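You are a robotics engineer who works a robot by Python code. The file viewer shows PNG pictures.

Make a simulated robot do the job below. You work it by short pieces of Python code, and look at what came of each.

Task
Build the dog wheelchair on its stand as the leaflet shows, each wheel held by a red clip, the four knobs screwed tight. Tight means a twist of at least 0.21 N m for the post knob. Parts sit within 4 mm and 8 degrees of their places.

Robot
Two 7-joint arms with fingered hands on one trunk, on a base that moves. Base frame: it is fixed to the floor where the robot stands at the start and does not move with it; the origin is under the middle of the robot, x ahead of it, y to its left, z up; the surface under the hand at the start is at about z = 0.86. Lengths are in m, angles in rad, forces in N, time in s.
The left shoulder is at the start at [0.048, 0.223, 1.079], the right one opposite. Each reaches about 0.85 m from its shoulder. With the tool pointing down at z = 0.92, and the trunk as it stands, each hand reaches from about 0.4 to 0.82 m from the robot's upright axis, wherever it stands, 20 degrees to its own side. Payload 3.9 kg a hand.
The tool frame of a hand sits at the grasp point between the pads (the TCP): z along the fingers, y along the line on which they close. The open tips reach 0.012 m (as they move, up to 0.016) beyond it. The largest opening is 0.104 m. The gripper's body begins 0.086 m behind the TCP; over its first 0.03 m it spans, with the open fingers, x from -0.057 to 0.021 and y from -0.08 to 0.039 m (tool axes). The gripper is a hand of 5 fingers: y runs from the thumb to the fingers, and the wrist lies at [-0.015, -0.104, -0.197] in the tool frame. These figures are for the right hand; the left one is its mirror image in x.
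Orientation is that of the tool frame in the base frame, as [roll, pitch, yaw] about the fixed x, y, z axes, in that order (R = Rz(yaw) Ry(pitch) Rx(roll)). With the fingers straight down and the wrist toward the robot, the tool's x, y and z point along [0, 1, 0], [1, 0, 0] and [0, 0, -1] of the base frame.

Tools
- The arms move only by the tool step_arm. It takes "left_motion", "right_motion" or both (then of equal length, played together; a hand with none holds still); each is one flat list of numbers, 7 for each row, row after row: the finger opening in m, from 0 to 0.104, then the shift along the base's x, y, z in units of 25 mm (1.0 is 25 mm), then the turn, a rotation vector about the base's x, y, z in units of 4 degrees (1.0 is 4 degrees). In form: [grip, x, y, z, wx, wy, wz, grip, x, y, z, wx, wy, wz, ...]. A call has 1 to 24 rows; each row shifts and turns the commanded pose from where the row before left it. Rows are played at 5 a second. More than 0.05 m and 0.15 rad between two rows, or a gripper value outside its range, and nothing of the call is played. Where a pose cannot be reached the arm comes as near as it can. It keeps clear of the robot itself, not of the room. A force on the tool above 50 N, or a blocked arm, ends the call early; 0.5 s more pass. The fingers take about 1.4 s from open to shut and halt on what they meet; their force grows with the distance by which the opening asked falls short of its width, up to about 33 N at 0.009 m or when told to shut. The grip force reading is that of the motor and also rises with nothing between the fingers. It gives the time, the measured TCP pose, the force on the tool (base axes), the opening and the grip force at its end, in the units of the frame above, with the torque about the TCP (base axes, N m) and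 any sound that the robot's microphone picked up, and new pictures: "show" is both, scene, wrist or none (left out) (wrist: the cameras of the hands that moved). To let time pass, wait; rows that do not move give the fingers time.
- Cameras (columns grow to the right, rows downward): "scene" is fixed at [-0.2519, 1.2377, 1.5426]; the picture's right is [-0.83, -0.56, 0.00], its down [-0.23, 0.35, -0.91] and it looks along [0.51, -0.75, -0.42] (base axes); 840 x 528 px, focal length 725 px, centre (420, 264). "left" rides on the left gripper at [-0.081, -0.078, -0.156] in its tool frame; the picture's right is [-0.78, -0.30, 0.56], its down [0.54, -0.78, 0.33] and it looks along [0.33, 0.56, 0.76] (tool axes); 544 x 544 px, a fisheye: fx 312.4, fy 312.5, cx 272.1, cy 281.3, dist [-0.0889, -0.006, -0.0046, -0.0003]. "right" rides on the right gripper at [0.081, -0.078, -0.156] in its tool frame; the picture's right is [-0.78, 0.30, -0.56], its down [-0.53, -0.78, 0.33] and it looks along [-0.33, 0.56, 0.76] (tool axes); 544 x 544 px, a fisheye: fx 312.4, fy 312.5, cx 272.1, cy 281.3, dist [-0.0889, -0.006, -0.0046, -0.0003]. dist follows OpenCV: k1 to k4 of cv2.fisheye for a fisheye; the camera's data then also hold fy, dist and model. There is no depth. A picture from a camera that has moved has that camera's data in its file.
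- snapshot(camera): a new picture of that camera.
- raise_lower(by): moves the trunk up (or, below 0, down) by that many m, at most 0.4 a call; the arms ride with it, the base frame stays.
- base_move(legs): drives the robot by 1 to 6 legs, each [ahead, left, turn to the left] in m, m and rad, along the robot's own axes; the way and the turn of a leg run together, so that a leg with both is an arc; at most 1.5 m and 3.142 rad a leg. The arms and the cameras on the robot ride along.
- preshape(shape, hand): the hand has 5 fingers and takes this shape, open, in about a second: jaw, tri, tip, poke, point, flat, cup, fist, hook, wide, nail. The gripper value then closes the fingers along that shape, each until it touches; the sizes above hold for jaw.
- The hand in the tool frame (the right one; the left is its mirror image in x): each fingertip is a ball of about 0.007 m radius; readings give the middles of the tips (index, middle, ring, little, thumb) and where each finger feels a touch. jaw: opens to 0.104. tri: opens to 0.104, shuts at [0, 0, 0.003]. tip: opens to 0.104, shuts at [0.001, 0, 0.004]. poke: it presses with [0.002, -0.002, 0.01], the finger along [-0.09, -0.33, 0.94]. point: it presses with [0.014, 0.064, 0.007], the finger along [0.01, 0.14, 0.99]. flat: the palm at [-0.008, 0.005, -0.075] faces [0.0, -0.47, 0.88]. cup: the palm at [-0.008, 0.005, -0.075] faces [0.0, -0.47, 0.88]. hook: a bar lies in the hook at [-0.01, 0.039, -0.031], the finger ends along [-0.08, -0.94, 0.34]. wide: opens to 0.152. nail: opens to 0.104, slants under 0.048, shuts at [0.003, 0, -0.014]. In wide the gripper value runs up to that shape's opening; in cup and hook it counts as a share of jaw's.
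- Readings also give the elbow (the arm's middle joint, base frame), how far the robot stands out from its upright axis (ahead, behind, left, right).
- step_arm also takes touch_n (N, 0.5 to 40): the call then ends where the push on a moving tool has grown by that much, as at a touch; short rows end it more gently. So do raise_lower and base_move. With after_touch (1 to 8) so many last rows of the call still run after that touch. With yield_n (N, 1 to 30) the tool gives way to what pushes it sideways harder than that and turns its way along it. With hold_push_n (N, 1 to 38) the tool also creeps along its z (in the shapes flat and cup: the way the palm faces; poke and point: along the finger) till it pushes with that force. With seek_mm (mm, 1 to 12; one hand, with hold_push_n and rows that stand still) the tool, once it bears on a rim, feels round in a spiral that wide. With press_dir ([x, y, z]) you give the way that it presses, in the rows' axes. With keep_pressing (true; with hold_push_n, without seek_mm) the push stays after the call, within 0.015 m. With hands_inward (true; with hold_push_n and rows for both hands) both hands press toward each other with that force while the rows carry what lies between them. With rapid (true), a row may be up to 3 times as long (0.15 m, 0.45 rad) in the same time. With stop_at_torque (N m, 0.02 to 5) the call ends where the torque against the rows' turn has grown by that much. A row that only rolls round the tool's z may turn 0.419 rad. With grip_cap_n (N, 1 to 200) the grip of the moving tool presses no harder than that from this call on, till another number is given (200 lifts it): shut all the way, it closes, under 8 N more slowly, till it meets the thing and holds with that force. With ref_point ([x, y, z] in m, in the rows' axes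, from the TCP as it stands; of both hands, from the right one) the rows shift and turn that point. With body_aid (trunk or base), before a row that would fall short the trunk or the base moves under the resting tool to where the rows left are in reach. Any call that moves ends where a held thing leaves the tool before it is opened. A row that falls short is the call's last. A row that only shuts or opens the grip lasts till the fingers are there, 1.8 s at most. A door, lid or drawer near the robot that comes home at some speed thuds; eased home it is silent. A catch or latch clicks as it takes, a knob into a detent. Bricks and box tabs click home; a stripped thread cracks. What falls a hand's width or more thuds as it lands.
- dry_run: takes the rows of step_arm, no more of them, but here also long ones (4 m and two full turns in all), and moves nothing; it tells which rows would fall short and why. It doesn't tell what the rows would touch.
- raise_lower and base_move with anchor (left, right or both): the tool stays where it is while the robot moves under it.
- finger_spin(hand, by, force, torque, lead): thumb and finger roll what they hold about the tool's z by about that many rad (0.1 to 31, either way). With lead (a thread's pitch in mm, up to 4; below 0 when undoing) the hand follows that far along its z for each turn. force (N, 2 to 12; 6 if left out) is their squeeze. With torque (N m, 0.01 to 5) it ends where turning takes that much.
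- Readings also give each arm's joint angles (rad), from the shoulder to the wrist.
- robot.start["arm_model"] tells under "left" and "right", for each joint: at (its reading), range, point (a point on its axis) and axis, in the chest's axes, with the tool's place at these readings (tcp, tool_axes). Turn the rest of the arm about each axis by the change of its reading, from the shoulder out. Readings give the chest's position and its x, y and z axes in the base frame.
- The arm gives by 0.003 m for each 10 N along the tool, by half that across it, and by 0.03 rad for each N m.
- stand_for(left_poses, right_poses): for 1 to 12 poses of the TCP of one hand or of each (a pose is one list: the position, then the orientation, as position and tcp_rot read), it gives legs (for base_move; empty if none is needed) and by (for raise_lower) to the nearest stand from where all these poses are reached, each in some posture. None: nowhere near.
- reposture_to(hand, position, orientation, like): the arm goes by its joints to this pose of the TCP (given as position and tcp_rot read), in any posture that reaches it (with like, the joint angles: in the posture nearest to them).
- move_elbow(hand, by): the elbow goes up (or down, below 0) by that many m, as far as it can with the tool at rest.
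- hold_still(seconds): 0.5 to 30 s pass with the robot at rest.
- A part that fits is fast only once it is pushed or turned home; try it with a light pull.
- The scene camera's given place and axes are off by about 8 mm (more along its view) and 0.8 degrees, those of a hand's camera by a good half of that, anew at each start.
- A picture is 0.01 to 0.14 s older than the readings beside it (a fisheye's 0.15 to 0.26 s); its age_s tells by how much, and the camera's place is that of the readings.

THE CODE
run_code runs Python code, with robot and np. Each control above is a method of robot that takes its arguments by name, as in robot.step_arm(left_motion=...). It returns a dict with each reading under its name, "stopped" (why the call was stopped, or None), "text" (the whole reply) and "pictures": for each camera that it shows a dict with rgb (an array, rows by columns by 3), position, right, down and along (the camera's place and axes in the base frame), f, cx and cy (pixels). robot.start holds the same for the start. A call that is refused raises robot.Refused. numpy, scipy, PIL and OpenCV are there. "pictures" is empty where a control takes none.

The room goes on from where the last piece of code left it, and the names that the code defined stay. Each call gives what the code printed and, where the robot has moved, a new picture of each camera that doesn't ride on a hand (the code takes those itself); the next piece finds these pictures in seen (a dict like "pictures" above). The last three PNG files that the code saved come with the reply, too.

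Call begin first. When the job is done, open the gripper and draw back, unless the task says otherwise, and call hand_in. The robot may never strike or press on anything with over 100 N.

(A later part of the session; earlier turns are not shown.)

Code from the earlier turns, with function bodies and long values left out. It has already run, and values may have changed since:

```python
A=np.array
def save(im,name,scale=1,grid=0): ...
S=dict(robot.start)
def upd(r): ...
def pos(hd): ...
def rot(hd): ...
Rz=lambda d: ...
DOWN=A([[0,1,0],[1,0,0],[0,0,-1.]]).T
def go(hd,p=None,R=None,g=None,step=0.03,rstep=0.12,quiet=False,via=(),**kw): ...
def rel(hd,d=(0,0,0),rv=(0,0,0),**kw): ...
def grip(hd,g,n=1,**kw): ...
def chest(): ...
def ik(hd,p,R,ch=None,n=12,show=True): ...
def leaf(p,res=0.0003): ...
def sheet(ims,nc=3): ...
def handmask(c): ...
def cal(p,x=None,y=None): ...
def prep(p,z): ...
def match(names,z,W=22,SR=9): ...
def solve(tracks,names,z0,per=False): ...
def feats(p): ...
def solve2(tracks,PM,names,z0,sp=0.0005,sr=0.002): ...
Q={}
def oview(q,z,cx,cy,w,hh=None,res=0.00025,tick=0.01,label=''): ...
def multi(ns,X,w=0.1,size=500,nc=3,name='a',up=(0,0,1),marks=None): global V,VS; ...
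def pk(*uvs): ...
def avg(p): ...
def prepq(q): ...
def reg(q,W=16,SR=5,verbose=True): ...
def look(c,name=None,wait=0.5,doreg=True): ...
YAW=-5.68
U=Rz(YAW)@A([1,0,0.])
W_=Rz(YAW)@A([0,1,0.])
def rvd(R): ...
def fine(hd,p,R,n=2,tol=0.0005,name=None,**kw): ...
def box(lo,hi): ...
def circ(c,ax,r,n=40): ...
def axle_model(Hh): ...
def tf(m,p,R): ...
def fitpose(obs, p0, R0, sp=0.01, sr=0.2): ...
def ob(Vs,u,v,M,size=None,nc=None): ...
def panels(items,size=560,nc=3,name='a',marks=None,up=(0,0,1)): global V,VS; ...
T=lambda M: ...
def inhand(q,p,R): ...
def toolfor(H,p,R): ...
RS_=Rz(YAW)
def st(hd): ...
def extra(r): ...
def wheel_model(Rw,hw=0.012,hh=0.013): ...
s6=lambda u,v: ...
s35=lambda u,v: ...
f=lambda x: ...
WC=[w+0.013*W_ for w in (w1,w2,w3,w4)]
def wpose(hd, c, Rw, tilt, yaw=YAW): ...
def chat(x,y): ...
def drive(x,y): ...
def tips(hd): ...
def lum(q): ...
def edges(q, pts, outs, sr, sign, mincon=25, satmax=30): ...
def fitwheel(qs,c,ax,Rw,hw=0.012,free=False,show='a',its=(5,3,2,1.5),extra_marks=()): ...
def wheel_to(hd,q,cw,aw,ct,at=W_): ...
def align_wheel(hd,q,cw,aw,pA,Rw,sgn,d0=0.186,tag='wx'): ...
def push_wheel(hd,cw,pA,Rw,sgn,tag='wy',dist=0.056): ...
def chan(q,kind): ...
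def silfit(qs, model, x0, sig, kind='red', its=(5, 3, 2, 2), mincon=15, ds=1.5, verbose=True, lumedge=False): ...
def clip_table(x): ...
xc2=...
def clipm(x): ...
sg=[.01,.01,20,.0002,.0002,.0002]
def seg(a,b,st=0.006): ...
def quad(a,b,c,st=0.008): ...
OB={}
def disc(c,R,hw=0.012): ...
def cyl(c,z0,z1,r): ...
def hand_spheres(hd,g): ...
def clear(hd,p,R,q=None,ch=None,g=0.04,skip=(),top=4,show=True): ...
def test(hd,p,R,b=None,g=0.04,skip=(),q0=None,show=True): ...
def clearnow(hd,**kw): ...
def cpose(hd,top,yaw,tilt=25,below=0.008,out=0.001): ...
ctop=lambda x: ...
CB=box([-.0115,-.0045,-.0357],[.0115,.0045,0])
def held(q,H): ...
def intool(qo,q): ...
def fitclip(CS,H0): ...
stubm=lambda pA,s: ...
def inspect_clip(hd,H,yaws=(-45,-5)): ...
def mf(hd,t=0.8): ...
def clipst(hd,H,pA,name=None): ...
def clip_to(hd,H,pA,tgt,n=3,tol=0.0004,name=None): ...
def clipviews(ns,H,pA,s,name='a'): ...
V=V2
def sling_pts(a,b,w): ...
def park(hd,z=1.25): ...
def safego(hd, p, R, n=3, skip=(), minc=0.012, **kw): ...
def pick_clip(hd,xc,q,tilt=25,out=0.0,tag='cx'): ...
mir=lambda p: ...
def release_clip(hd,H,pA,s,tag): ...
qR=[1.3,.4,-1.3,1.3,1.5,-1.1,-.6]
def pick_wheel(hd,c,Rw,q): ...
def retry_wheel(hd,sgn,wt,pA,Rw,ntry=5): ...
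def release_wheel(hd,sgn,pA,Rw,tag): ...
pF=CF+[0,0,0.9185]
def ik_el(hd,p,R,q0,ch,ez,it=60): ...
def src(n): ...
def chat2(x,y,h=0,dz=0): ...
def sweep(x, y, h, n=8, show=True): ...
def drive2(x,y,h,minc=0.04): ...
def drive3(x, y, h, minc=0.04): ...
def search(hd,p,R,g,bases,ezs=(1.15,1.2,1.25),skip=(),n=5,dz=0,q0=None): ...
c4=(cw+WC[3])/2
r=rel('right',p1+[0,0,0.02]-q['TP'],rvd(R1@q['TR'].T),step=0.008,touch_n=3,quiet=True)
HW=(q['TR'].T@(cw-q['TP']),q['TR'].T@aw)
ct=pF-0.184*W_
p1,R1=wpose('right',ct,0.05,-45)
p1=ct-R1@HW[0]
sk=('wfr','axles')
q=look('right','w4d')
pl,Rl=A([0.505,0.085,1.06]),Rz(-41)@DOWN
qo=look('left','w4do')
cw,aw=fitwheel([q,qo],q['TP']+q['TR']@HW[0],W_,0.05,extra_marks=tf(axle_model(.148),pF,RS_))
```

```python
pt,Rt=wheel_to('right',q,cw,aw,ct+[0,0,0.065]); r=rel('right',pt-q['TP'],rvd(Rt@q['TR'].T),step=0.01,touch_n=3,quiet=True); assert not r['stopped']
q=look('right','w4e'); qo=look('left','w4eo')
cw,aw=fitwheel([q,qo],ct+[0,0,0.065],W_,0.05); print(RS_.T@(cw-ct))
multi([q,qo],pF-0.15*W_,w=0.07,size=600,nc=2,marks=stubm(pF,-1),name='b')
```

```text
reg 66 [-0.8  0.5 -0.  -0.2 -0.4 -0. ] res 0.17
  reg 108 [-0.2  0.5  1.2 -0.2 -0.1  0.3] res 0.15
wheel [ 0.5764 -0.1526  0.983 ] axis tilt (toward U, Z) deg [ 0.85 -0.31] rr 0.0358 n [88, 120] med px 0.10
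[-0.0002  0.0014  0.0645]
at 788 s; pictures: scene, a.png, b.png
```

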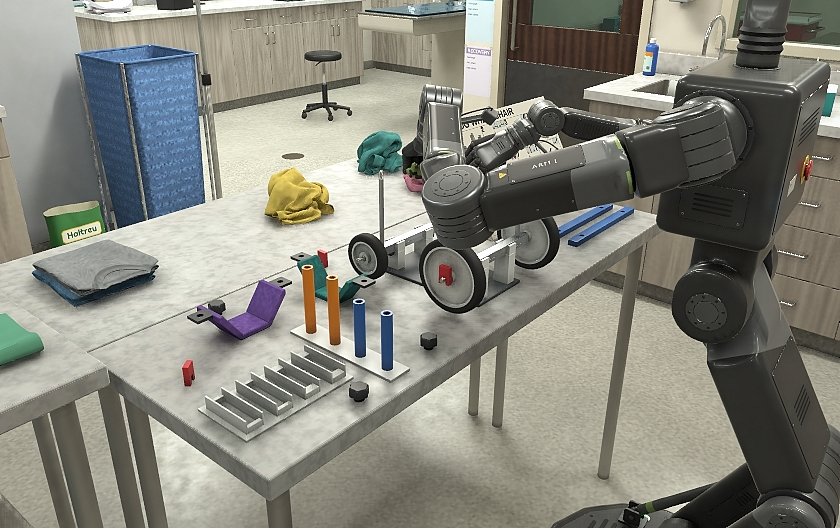

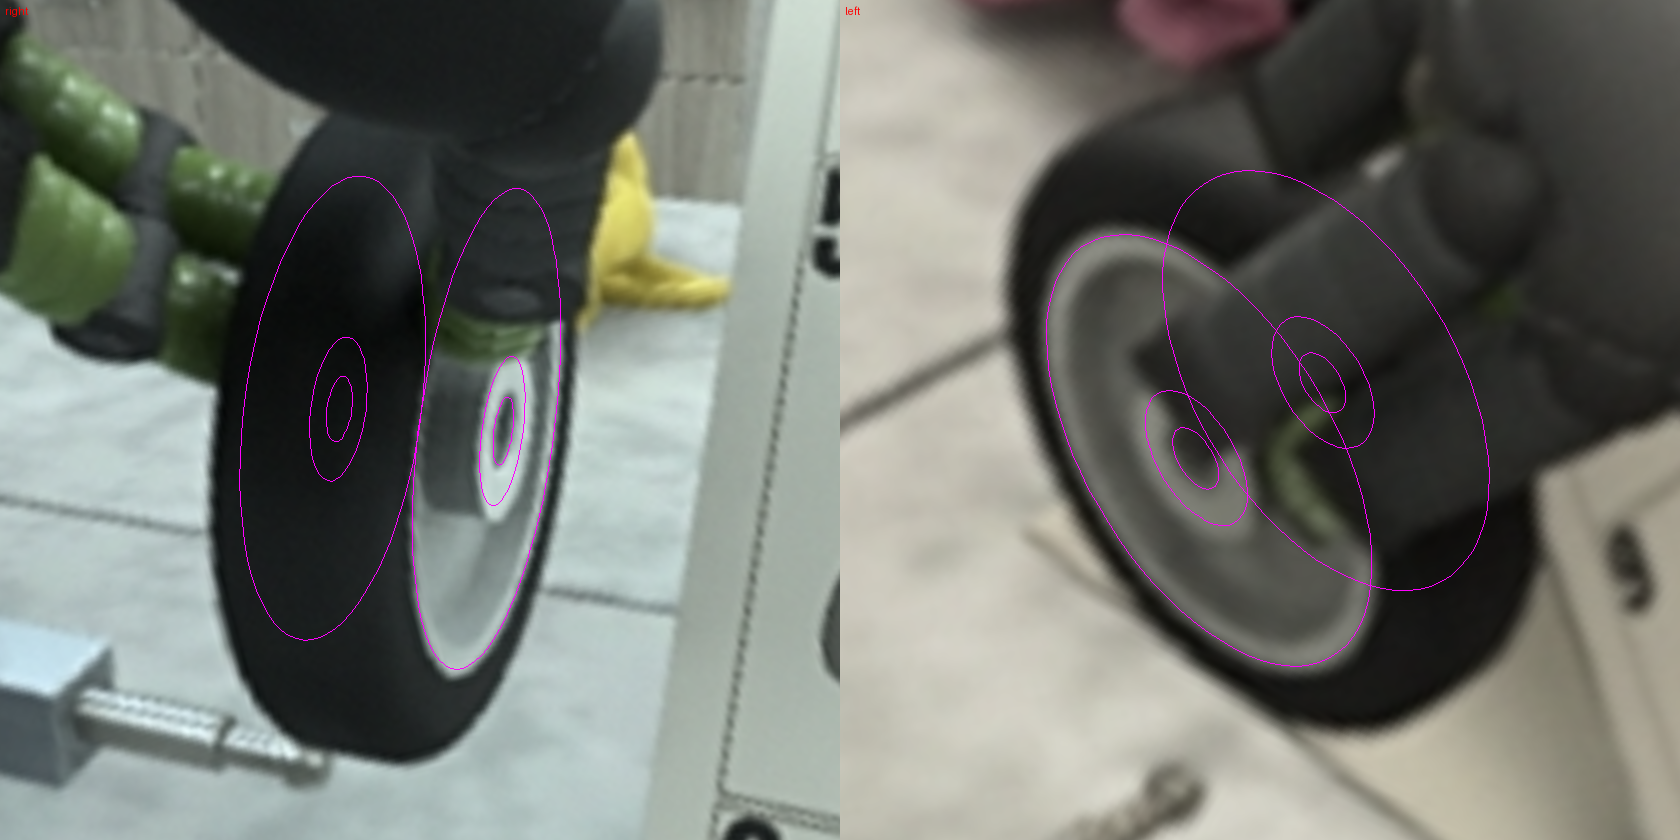

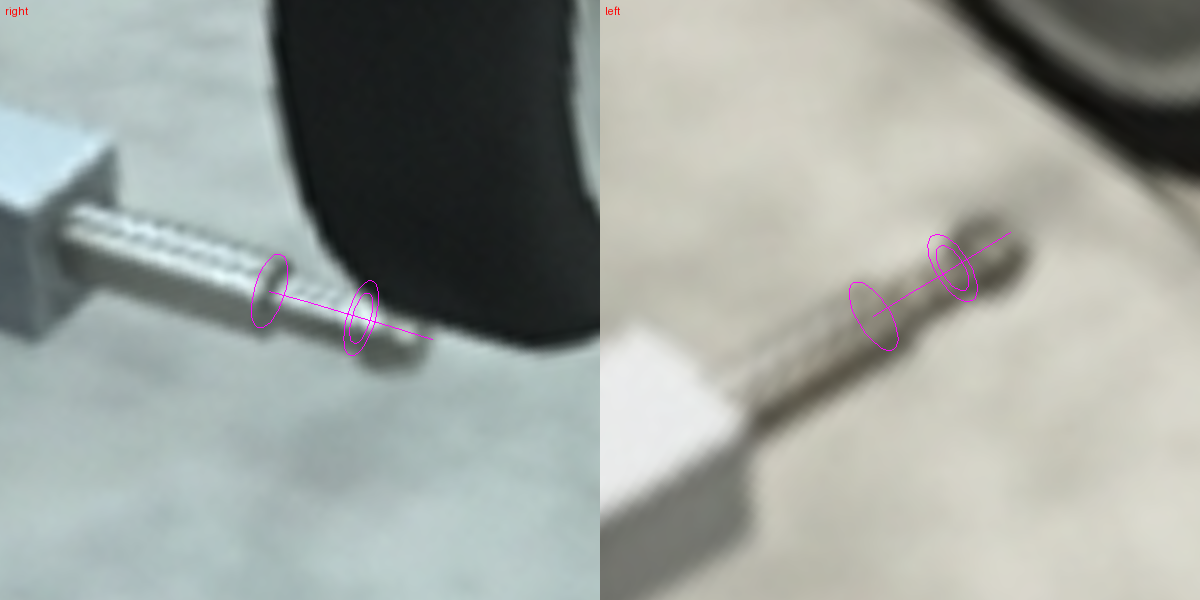

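```python
pFr=pF-0.0008*U+[0,0,0.0003]
q,cw,aw,e=align_wheel('right',q,cw,aw,pFr,0.05,-1,d0=0.185,tag='w4f'); clearnow('right',skip=sk); st('right')
multi([q,Q['w4fo']],pF-0.165*W_,w=0.07,size=600,nc=2,marks=stubm(pFr,-1),name='b')
```

```text
reg 25 [-0.9  0.5 -1.2 -0.1 -0.2  0.4] res 0.18
  reg 79 [ 0.  -0.4  0.5  0.4  0.1  0.6] res 0.14
wheel [ 0.5765 -0.1561  0.9195] axis tilt (toward U, Z) deg [-0.2  -0.16] rr 0.0362 n [87, 112] med px 0.11
  hub error mm [ 1.  -1.1  0.7]
  reg 27 [-0.6  1.2 -0.4  0.3  0.1 -0.3] res 0.17
  reg 79 [ 0.1 -0.3  0.5  0.3  0.4  0.8] res 0.12
wheel [ 0.5754 -0.1545  0.9187] axis tilt (toward U, Z) deg [0.68 0.39] rr 0.0361 n [90, 113] med px 0.10
  hub error mm [-0.2  0.4 -0.1]
   clear [(0.015, 'leaflet', 'finger'), (0.053, 'wnr', 'hand'), (0.058, 'postfr', 'finger'), (0.079, 'table', 'finger')]
right p [ 0.5495 -0.1506  0.9498] rv [-36.4 -32.9  78. ] F [-0.1, 0.6, -1.9] T [0.0, 0.02, -0.01] gap 0.0178 gf 13.8 stop None
at 794 s; pictures: scene, a.png, b.png
```

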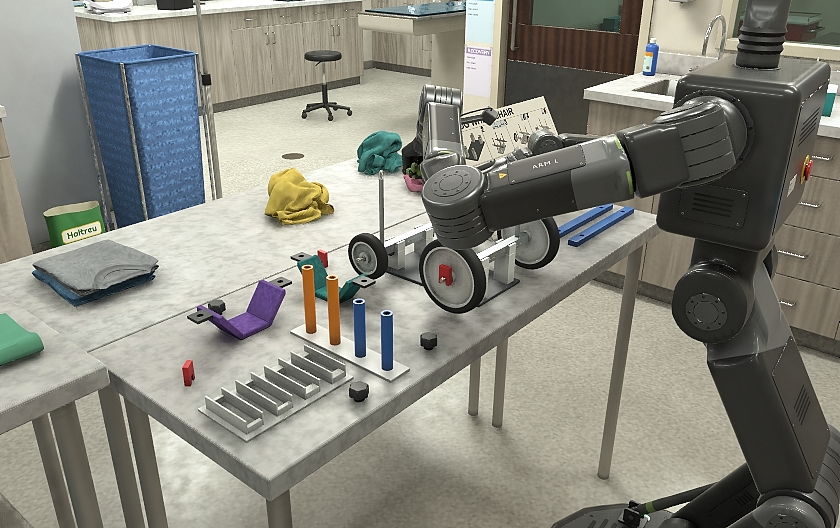

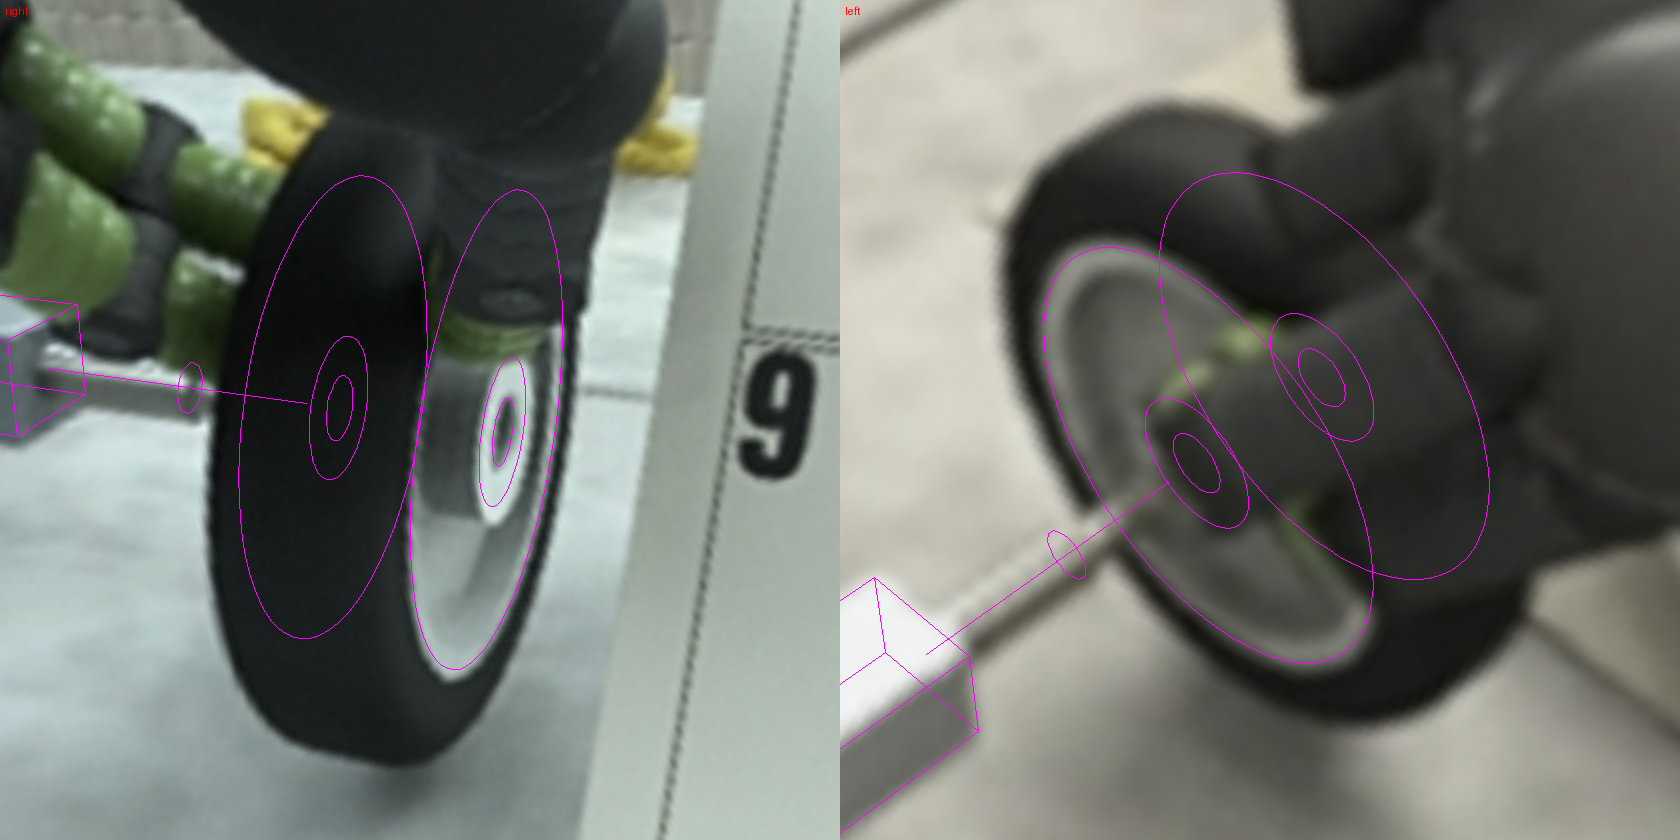

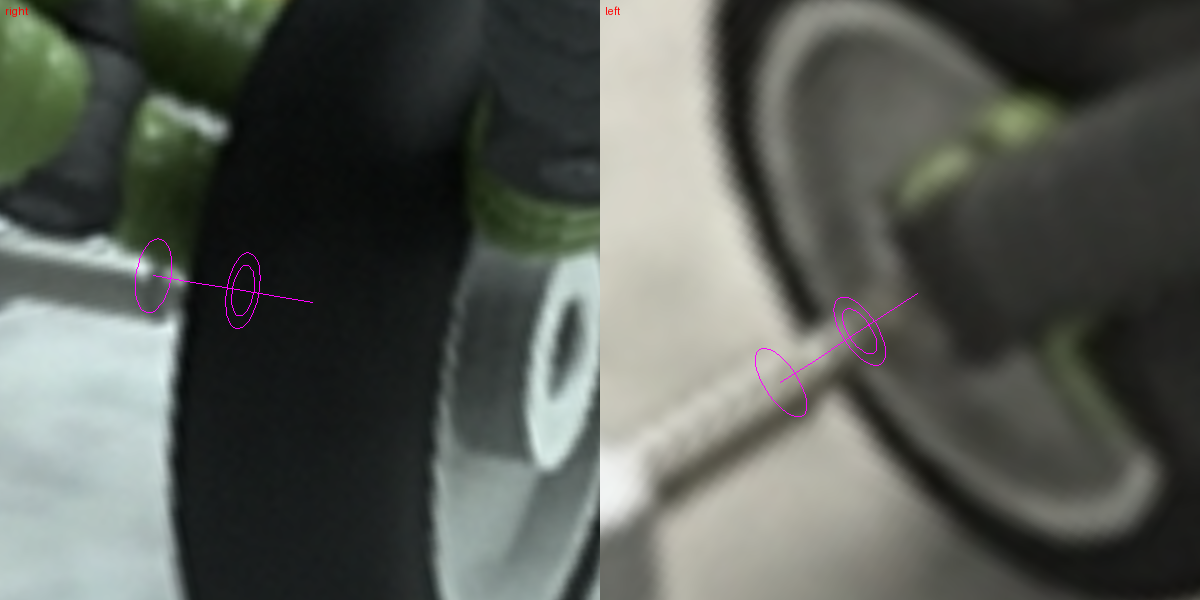

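```python
e=push_wheel('right',cw,pF,0.05,-1,tag='w4g',dist=0.055)
```

```text
right p [ 0.5555 -0.0967  0.9487] rv [-36.5 -33.1  77.9] F [-1.2, -4.4, 0.5] T [-0.07, 0.02, -0.08] gap 0.0178 gf 14.0 stop None
[ 0.0006  0.0542 -0.0011]
   tips [[0.0092, 0.013, 0.0046], [-0.0078, 0.0137, 0.0027], [0.0, -0.0202, 0.0033]] touch [[0.0096, 0.0084, 0.0043], [-0.0086, 0.0098, 0.0031], [-0.0002, -0.0147, 0.0026]]
  reg 30 [-1.   1.2 -0.8  0.3 -0.1 -0. ] res 0.15
  reg 85 [-0.5  0.4  0.3  0.9 -0.2  0.7] res 0.15
[-1.3, -5.05, 1.07]
wheel [ 0.5798 -0.1029  0.9189] axis tilt (toward U, Z) deg [ 1.57 -1.31] rr 0.0357 n [89, 56] med px 0.11
[-0.0017 -0.1328  0.0004]
at 801 s; pictures: scene, a.png
```

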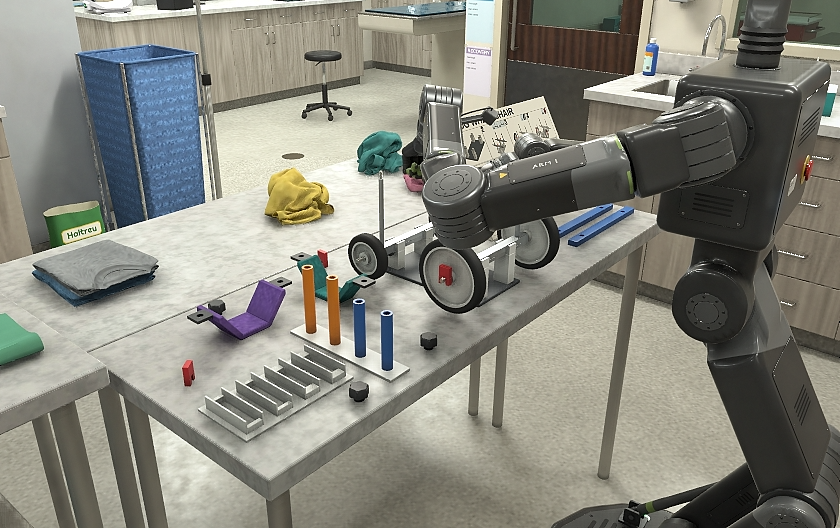

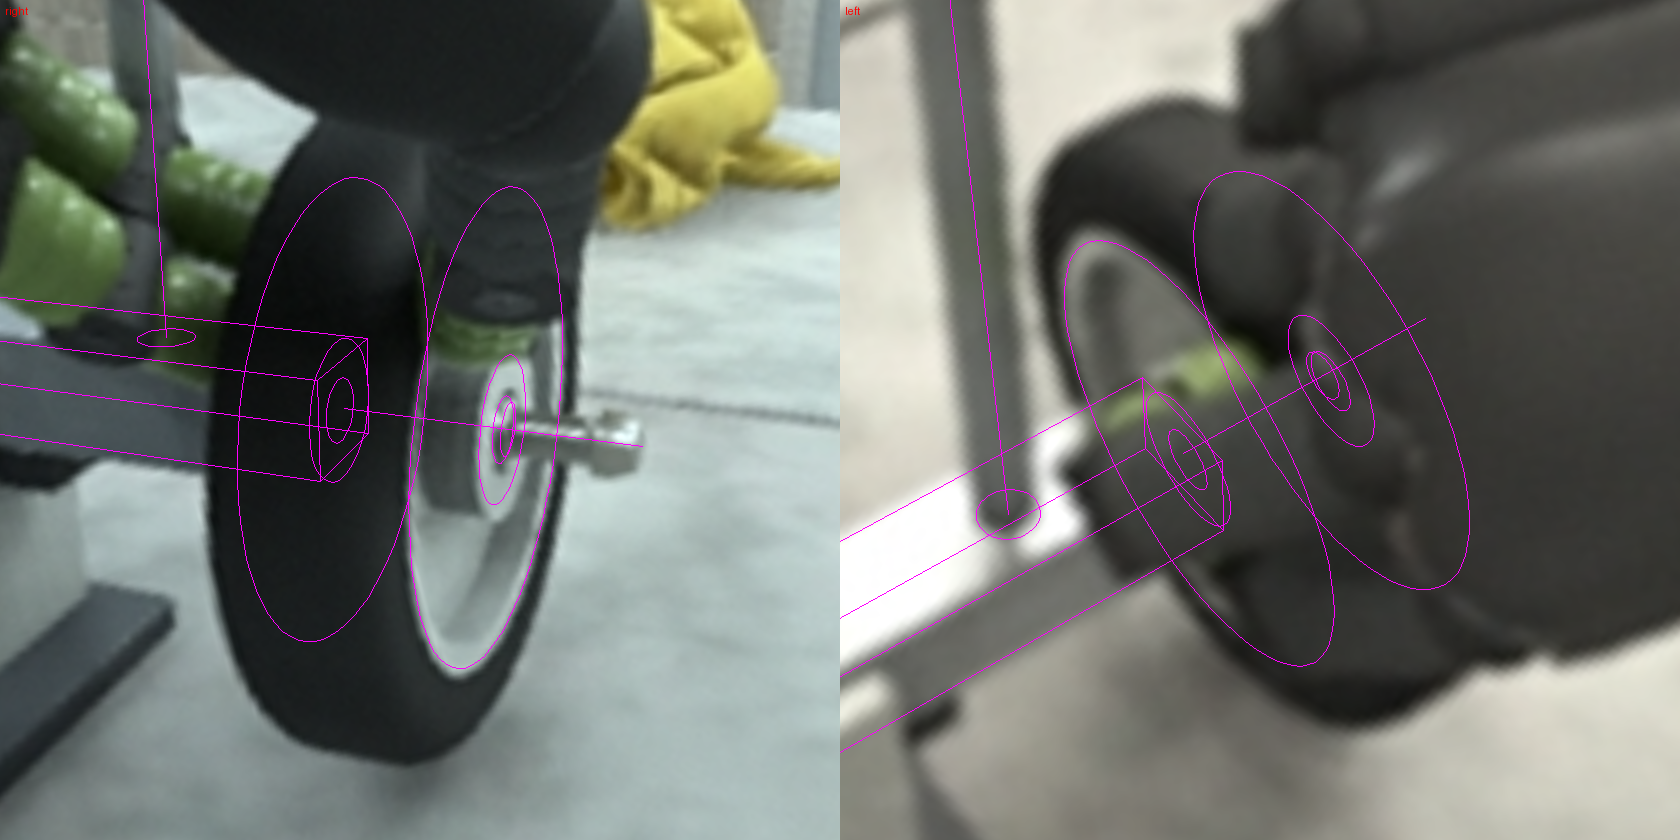

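```python
release_wheel('right',-1,pF,0.05,'w4h')
multi([Q['w4h']],pF-0.152*W_,w=0.06,size=700,nc=1,marks=stubm(pF,-1),name='b')
```

```text
right p [ 0.5343 -0.0946  0.9683] rv [-36.5 -32.9  78. ] F [0.1, 0.2, -0.6] T [-0.03, 0.02, 0.01] gap 0.0351 gf 0.1 stop None
right p [ 0.5321 -0.1132  0.9893] rv [-36.5 -32.9  78.1] F [-0.2, 0.4, 0.5] T [-0.03, 0.0, -0.02] gap 0.0351 gf 0.1 stop None
  reg 45 [-1.3  1.  -0.7  0.4 -0.2  0.6] res 0.17
  reg 87 [-0.7  0.3  0.7  0.2 -0.1  0.5] res 0.14
wheel [ 0.5806 -0.1028  0.9185] axis tilt (toward U, Z) deg [0.91 0.11] rr 0.0357 n [145, 128] med px 0.11
[-0.001  -0.1327  0.    ]
at 809 s; pictures: scene, a.png, b.png
```

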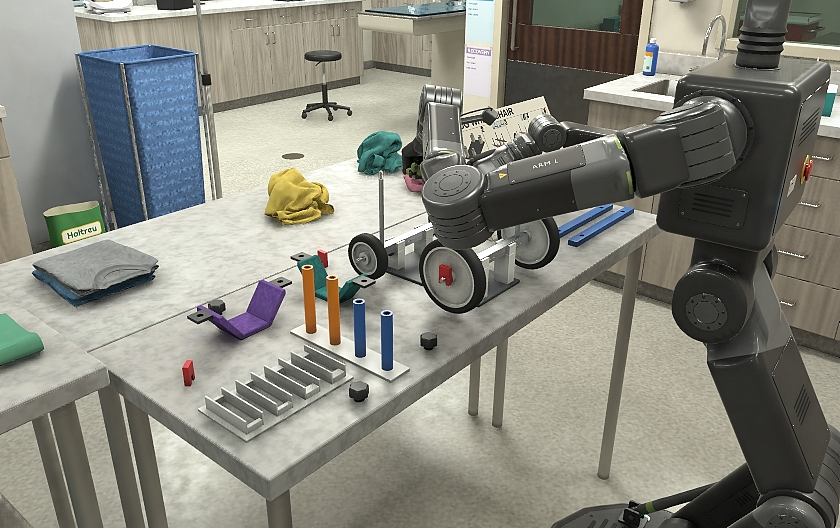

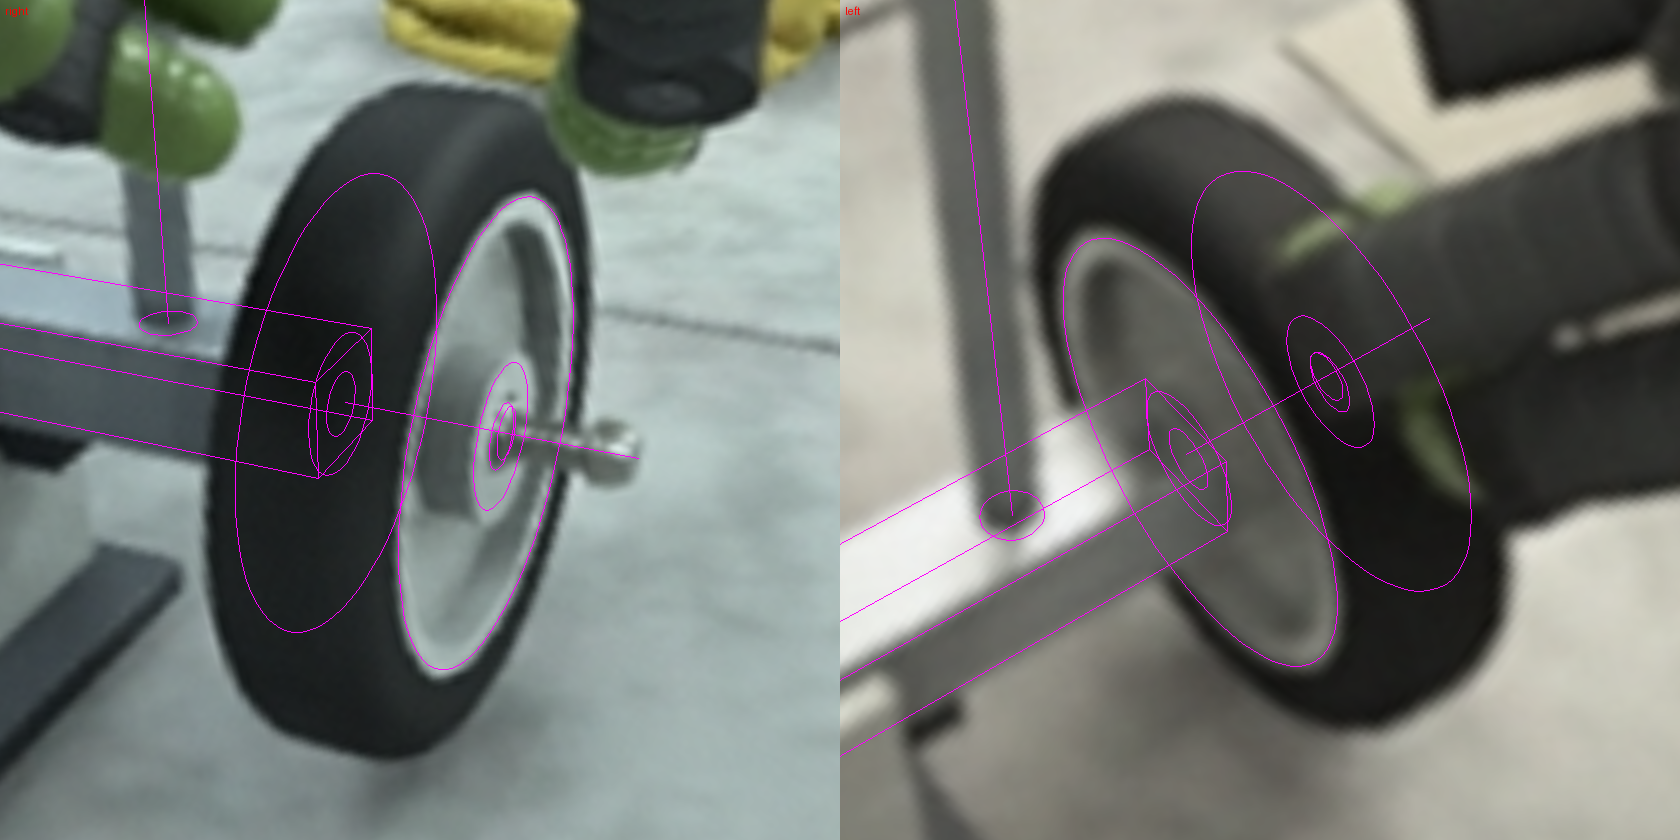

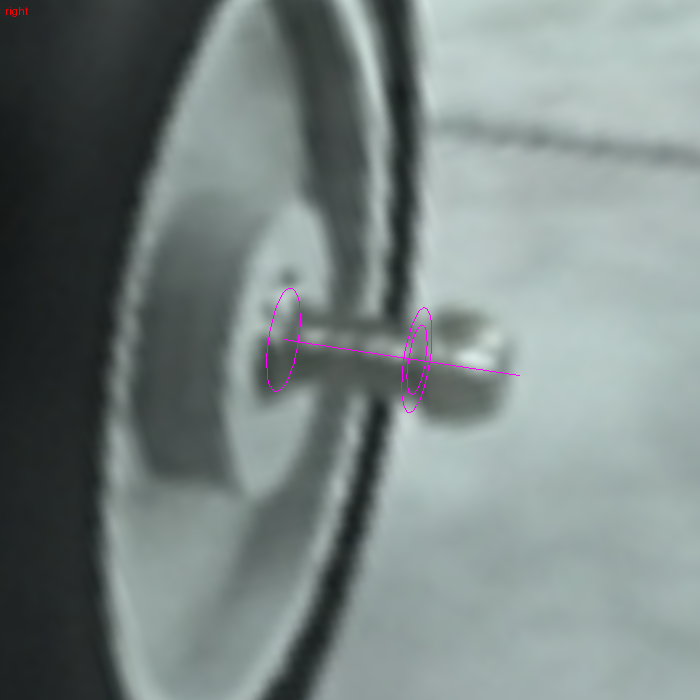

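```python
safego('right',pos('right')+[-0.04,-0.01,0.22],rot('right'),n=3,minc=0.02,skip=('axles',)); park('right',1.28)
safego('left',pos('left')+[-0.01,0,0.18],rot('left'),n=2,minc=0.02); park('left',1.28)
B=[(x,y,h) for x in(0.0,0.06,0.1) for y in(-0.1,0.05,0.2,0.3) for h in(0,)]
for tl in(20,25):
    pc,Rc=cpose('left',ctop(xc2),xc2[2],tl); search('left',pc,Rc,0.036,B,ezs=(1.15,1.2),skip=('clip2',),n=3)
    pc,Rc=cpose('left',pF+0.152*W_+[0,0,0.0257],YAW,tl); search('left',pc,Rc,0.02,B,ezs=(1.15,1.2),skip=('clip2','axles'),n=3)
```

```text
right p [ 0.4918 -0.1259  1.2104] rv [-36.5 -32.9  78. ] F [0.2, 1.8, 0.1] T [0.01, 0.01, -0.01] gap 0.0351 gf 0.2 stop None
   elbow [0.2081, -0.4173, 1.1823] [ 1.16  0.7  -0.73  1.95  1.15 -1.26 -0.73] [(0.139, 'postfr', 'finger'), (0.166, 'postnr', 'finger'), (0.185, 'leaflet', 'finger'), (0.212, 'wnr', 'finger')]
right parked [ 0.3883 -0.2684  1.2805] elbow [0.1285, -0.4895, 1.2223] None
left p [0.4952 0.0832 1.2347] rv [  0.1   0.1 -41. ] F [0.7, -0.2, -1.0] T [-0.02, -0.04, 0.02] gap 0.017 gf 0.1 stop None
   elbow [0.282, 0.3668, 1.2579] [ 1.49  0.49 -0.92  1.55  1.28 -1.56  0.26] [(0.167, 'postfl', 'finger'), (0.171, 'postnl', 'finger'), (0.197, 'postfr', 'finger'), (0.216, 'postnr', 'finger')]
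left parked [0.3848 0.2924 1.2841] elbow [0.1056, 0.5359, 1.2639] None
hand [(0.012, 'teal', 'finger'), (0.018, 'table', 'finger'), (0.025, 'postfl', 'cam'), (0.029, 'wfl', 'hand')]
   (0.085, 0.78, 0.1, -0.1, 0, [0.36, 0.29, 1.15], [1.09, 0.6, -1.26, 0.81, 1.69, -0.68, -0.1], [(0.085, 'postnl', 'upper'), (0.09, 'wnl', 'upper')])
   (0.083, 0.82, 0.1, 0.05, 0, [0.39, 0.39, 1.15], [1.14, 0.41, -1.42, 0.94, 1.34, -0.6, 0.44], [(0.083, 'tube0', 'fore'), (0.083, 'tube1', 'fore')])
   (0.099, 0.67, 0.1, 0.05, 0, [0.41, 0.38, 1.2], [1.35, 0.4, -1.89, 0.94, 1.71, -0.4, 0.46], [(0.099, 'tube0', 'fore'), (0.11, 'tube1', 'fore')])
hand [(-0.001, 'wfl', 'finger'), (0.051, 'postfl', 'finger'), (0.055, 'teal', 'finger'), (0.068, 'table', 'finger')]
   (0.11, 1.13, 0.0, -0.1, 0, [0.22, 0.34, 1.15], [0.99, 0.78, -1.05, 1.16, 1.39, -0.8, 0.21], [(0.11, 'postnl', 'fore'), (0.133, 'cn', 'fore')])
   (0.151, 1.05, 0.0, -0.1, 0, [0.23, 0.35, 1.2], [1.24, 0.83, -1.52, 1.16, 1.66, -0.61, 0.23], [(0.151, 'tube2', 'fore'), (0.158, 'tube3', 'fore')])
   (0.111, 0.99, 0.0, 0.05, 0, [0.26, 0.44, 1.15], [1.09, 0.59, -1.25, 1.29, 1.07, -0.78, 0.72], [(0.111, 'tube1', 'fore'), (0.118, 'tube3', 'fore')])
hand [(0.011, 'teal', 'finger'), (0.018, 'table', 'finger'), (0.031, 'wfl', 'hand'), (0.037, 'postfl', 'cam')]
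   (0.073, 0.82, 0.1, 0.05, 0, [0.39, 0.39, 1.15], [1.14, 0.42, -1.44, 0.9, 1.55, -0.55, 0.3], [(0.073, 'tube0', 'fore'), (0.077, 'tube1', 'fore')])
   (0.081, 0.69, 0.1, -0.1, 0, [0.37, 0.29, 1.15], [1.1, 0.58, -1.28, 0.73, 1.89, -0.7, -0.24], [(0.081, 'postnl', 'upper'), (0.087, 'wnl', 'upper')])
   (0.088, 0.62, 0.1, 0.05, 0, [0.41, 0.38, 1.2], [1.35, 0.4, -1.94, 0.9, 2.06, -0.35, 0.2], [(0.088, 'tube0', 'fore'), (0.103, 'tube1', 'fore')])
hand [(-0.001, 'wfl', 'finger'), (0.051, 'postfl', 'finger'), (0.054, 'teal', 'finger'), (0.068, 'table', 'finger')]
   (0.131, 1.07, 0.0, -0.1, 0, [0.22, 0.34, 1.15], [0.99, 0.78, -1.05, 1.11, 1.54, -0.78, 0.12], [(0.131, 'tube2', 'fore'), (0.132, 'tube3', 'fore')])
   (0.15, 0.99, 0.0, -0.1, 0, [0.23, 0.35, 1.2], [1.24, 0.83, -1.54, 1.11, 1.88, -0.58, 0.08], [(0.15, 'tube3', 'fore'), (0.21, 'knob1', 'fore')])
   (0.1, 1.01, 0.0, 0.05, 0, [0.26, 0.45, 1.15], [1.08, 0.61, -1.26, 1.27, 1.19, -0.71, 0.66], [(0.1, 'tube1', 'fore'), (0.113, 'tube3', 'fore')])
at 820 s; pictures: scene
```

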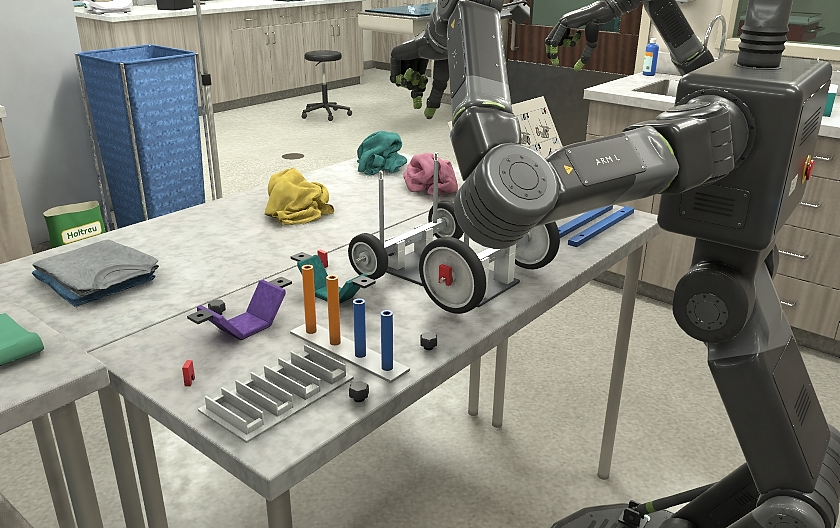

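```python
drive2(0.1,0.05,0)
grip('left',0.036,quiet=True)
pc,Rc=cpose('left',ctop(xc2),xc2[2],23)
safego('left',pc+[0,0,0.32],Rc,n=2,minc=0.03,skip=('clip2',))
safego('left',pc+[0,0,0.10],Rc,n=3,minc=0.02,skip=('clip2',),step=0.02); look('left','k2a')
safego('left',pc+[0,0,0.035],Rc,n=2,minc=0.02,skip=('clip2',),step=0.012); q=look('left','k2b')
x=silfit([Q['k2a'],q],clip_table,xc2,sg); print(xc2)
multi(['k2a','k2b'],ctop(x)-[0,0,.01],w=0.1,size=600,nc=2,marks=clipm(x)); xc2n=x
```

```text
{'left': ((0.231, 'postnl', 'finger'), [-0.04, 0.01, -1.32]), 'right': ((0.181, 'leaflet', 'finger'), [0.1, 0.05, 0.0])}
base [0.1022, 0.0503, 0.002] None
left p [0.7391 0.1567 1.2095] rv [-22.9   2.1  -9.6] F [0.1, 0.7, 0.0] T [-0.03, -0.01, 0.0] gap 0.0326 gf 0.0 stop None
   elbow [0.4127, 0.3952, 1.2435] [ 1.42  0.41 -0.85  1.15  1.19 -1.35  0.54] [(0.156, 'postfl', 'finger'), (0.189, 'tube1', 'upper'), (0.203, 'tube2', 'upper'), (0.205, 'tube3', 'upper')]
left p [0.7408 0.1574 0.9887] rv [-22.9   1.9  -9.6] F [0.0, 0.4, -0.7] T [-0.02, 0.02, 0.0] gap 0.0326 gf 0.1 stop None
   elbow [0.3833, 0.398, 1.1301] [ 1.05  0.43 -0.9   1.15  1.07 -0.99  0.44] [(0.068, 'wfl', 'finger'), (0.077, 'postfl', 'cam'), (0.082, 'teal', 'finger'), (0.088, 'tube3', 'upper')]
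  reg 139 [ 0.   1.8  0.4  1.  -0.1 -0. ] res 0.11
left p [0.7395 0.1551 0.9256] rv [-22.9   1.9  -9.6] F [-0.3, 0.4, -0.6] T [0.02, 0.01, -0.02] gap 0.0326 gf 0.0 stop None
   elbow [0.3727, 0.3815, 1.1085] [ 0.98  0.39 -0.93  1.04  1.08 -0.86  0.37] [(0.032, 'teal', 'finger'), (0.036, 'postfl', 'cam'), (0.042, 'wfl', 'finger'), (0.053, 'table', 'finger')]
  reg 81 [ 0.5  1.3  1.1 -0.4 -0.2  0.6] res 0.11
silfit [ 0.7408  0.1552 -9.4861  0.0231  0.0091  0.0358] n [36, 45] med 0.11
[ 0.7407  0.1552 -9.7458  0.0231  0.0092  0.0359]
at 834 s; pictures: scene, a.png
```

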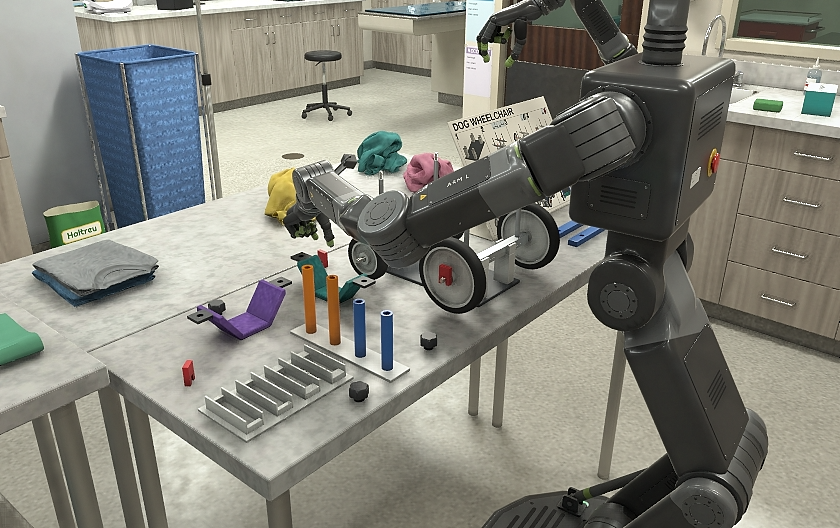

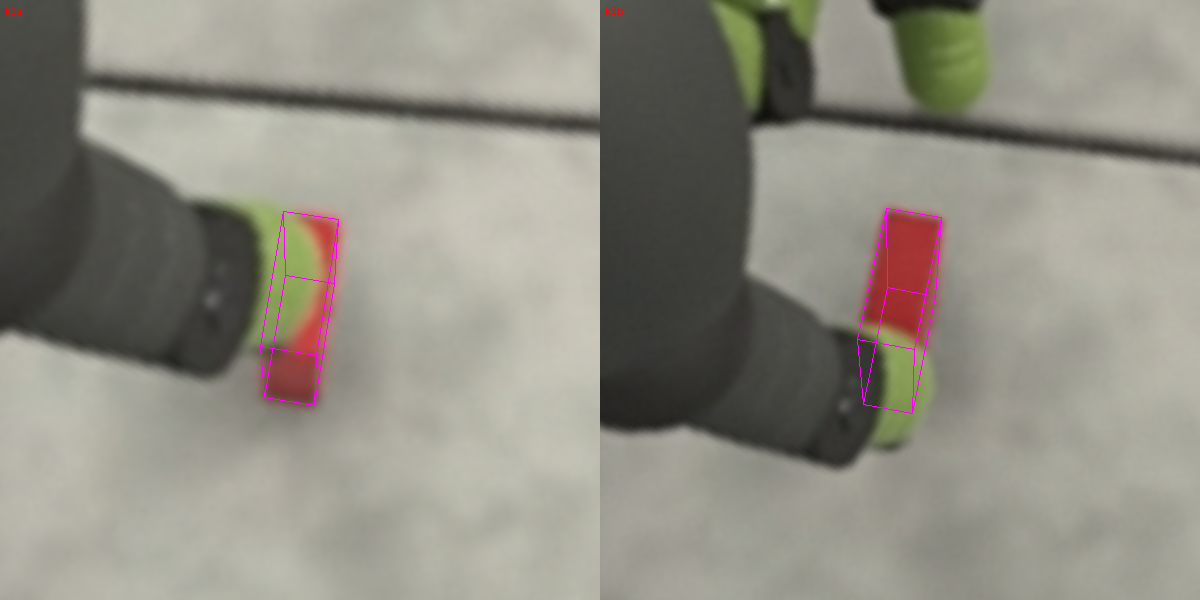

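```python
upd(robot.move_elbow(hand='left',by=0.05)); print(S['left_elbow'],S['stopped'])
def pick_clip(hd,xc,q,tilt=25,out=0.0,tag='cx'):
    pc,Rc=cpose(hd,ctop(xc),xc[2],tilt,out=out)
    r=rel(hd,pc-q['TP']+[0,0,0.012],rvd(Rc@q['TR'].T),step=0.006,touch_n=3,quiet=True); assert not r['stopped']
    q=look(hd); r=rel(hd,pc-q['TP'],rvd(Rc@q['TR'].T),step=0.004,touch_n=3,quiet=True); assert not r['stopped']
    q=fine(hd,pc,Rc,name=tag+'b',n=1,tol=0.0007); tips(hd); clearnow(hd)
    grip(hd,0.0,n=3,grip_cap_n=12); tips(hd)
    rel(hd,[0,0,0.03],step=0.006); tips(hd)
    q3=look(hd,tag+'d'); H0=inhand(q,ctop(xc),Rz(xc[2])); ims=[]
    for qq in(q,q3):
        multi([qq],held(qq,H0)[0],w=0.08,size=560,nc=1,marks=tf(CB,*held(qq,H0))); ims+=V
    save(sheet(ims,2),'a')
    return H0
xc2=xc2n; OB.pop('clip2'); grip('left',0.039,quiet=True); q=look('left')
H2=pick_clip('left',xc2,q,tilt=23,out=0.0004,tag='k2')
```

```text
[0.3892, 0.4041, 1.1594] None
  reg 81 [ 0.6  1.3  1.1 -0.3 -0.1  0.8] res 0.11
  reg 56 [ 1.1  1.6  0.5 -0.1 -0.5  0.5] res 0.10
  reg 49 [ 0.4  1.6 -0.1  0.1  0.   0.4] res 0.11
  err mm [ 0.6  1.7 -0.6] deg [-0.1  -0.06 -0.3 ]
  reg 47 [-0.5  1.4  0.3 -0.2  0.  -0.4] res 0.10
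  err mm [-0.  -0.7  0.3] deg [-0.07 -0.02 -0.29]
   tips [[0.0001, 0.0272, 0.004], [0.009, -0.0041, -0.0476], [-0.0004, -0.0273, 0.0034]] touch [[-0.0009, 0.004, 0.004], [-0.0002, -0.0063, 0.003]]
   clear [(0.011, 'teal', 'finger'), (0.017, 'table', 'finger'), (0.03, 'wfl', 'hand'), (0.031, 'postfl', 'cam')]
left p [0.7415 0.1565 0.8881] rv [-22.8   1.8  -9. ] F [-0.1, 0.1, -0.8] T [0.04, -0.03, -0.02] gap 0.0194 gf 11.9 stop None
   tips [[-0.001, 0.0158, 0.0042], [0.0075, -0.0032, -0.0558], [-0.0003, -0.017, 0.0027]] touch [[-0.0002, 0.0119, 0.0042], [0.0003, -0.0121, 0.0027]]
left p [0.742  0.1554 0.9172] rv [-23.2   1.8  -9.6] F [-0.1, -0.3, 0.3] T [-0.01, 0.0, 0.0] gap 0.0194 gf 11.7 stop None
   tips [[-0.001, 0.0158, 0.0042], [0.0076, -0.0032, -0.0589], [-0.0003, -0.017, 0.0027]] touch [[0.0008, 0.0124, 0.0039], [0.0004, -0.0122, 0.003]]
  reg 74 [ 0.8  2.2  0.4  0.8 -0.6  0.3] res 0.09
at 846 s; pictures: scene, a.png
```

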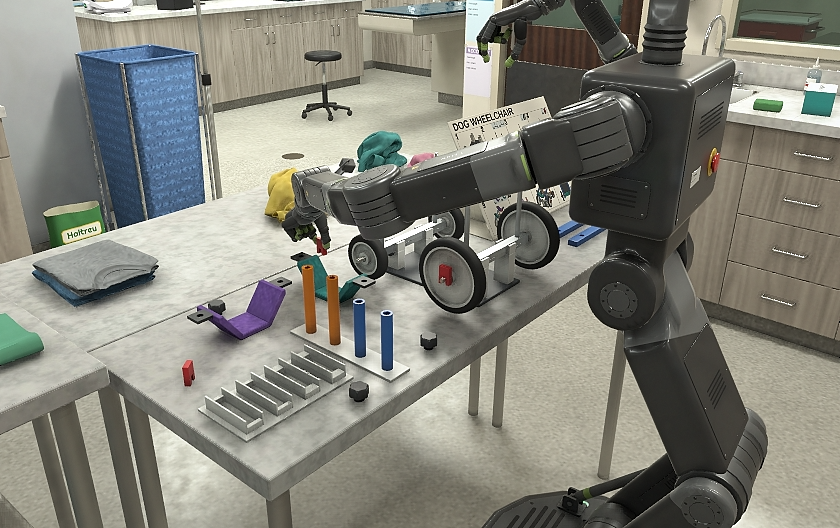

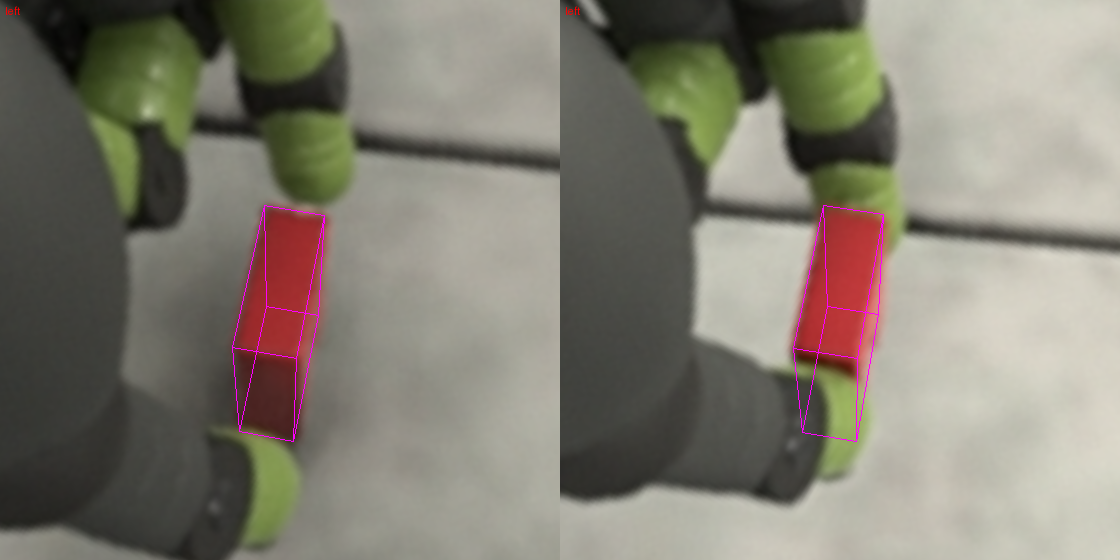

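```python
safego('left',pos('left')+[0,0.005,0.32],rot('left'),n=3,minc=0.02,step=0.02)
go('left',[0.53,0.30,1.25],None,quiet=True); tips('left')
drive2(-0.145,0.04,0); grip('right',0.02,quiet=True)
Hc2,CS2=inspect_clip('left',H2); tips('left')
```

```text
left p [0.7421 0.1598 1.2363] rv [-23.1   1.8  -9.6] F [-0.6, -1.0, 0.2] T [0.03, 0.03, -0.01] gap 0.0185 gf 11.9 stop None
   elbow [0.4058, 0.41, 1.3112] [ 1.68  0.49 -1.27  1.09  1.52 -1.17  0.56] [(0.189, 'postfl', 'finger'), (0.245, 'postnl', 'upper'), (0.251, 'tube1', 'upper'), (0.265, 'tube2', 'upper')]
   tips [[0.0001, 0.0159, 0.004], [0.0076, -0.0032, -0.0589], [-0.0001, -0.0169, 0.003]] touch [[-0.001, 0.0121, 0.0041], [0.0001, -0.0125, 0.0025]]
{'left': ((0.206, 'postnl', 'finger'), [-0.07, 0.04, 0.0]), 'right': ((0.181, 'leaflet', 'finger'), [0.1, 0.05, 0.0])}
base [-0.1499, 0.0391, 0.007] None
  reg 69 [-0.2  0.2  0.3  0.3 -0.8  0.8] res 0.15
  reg 40 [ 0.  -0.3 -0.5  0.3 -0.1  0.4] res 0.12
  reg 19 [ 0.1  0.7 -0.2  0.6  0.1  0.1] res 0.11
  reg 36 [ 1.2  0.8 -0.5 -0.4 -0.8  0.6] res 0.13
silfit [ 0.0003 -0.0004 -0.0008 -0.0064  0.0089  0.0446] n [57, 65, 61] med 0.19
silfit [ 0.     -0.      0.     -0.001   0.0011  0.0033] n [57, 65, 60] med 0.20
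change [-0.0005  0.0006  0.0006] [ 0.5835 -1.4608 -2.3609]
   tips [[0.0001, 0.0159, 0.004], [0.0076, -0.0032, -0.0589], [0.0011, -0.0171, 0.0028]] touch [[0.0, 0.0119, 0.004], [0.0001, -0.012, 0.0024]]
at 872 s; pictures: scene, b.png
```

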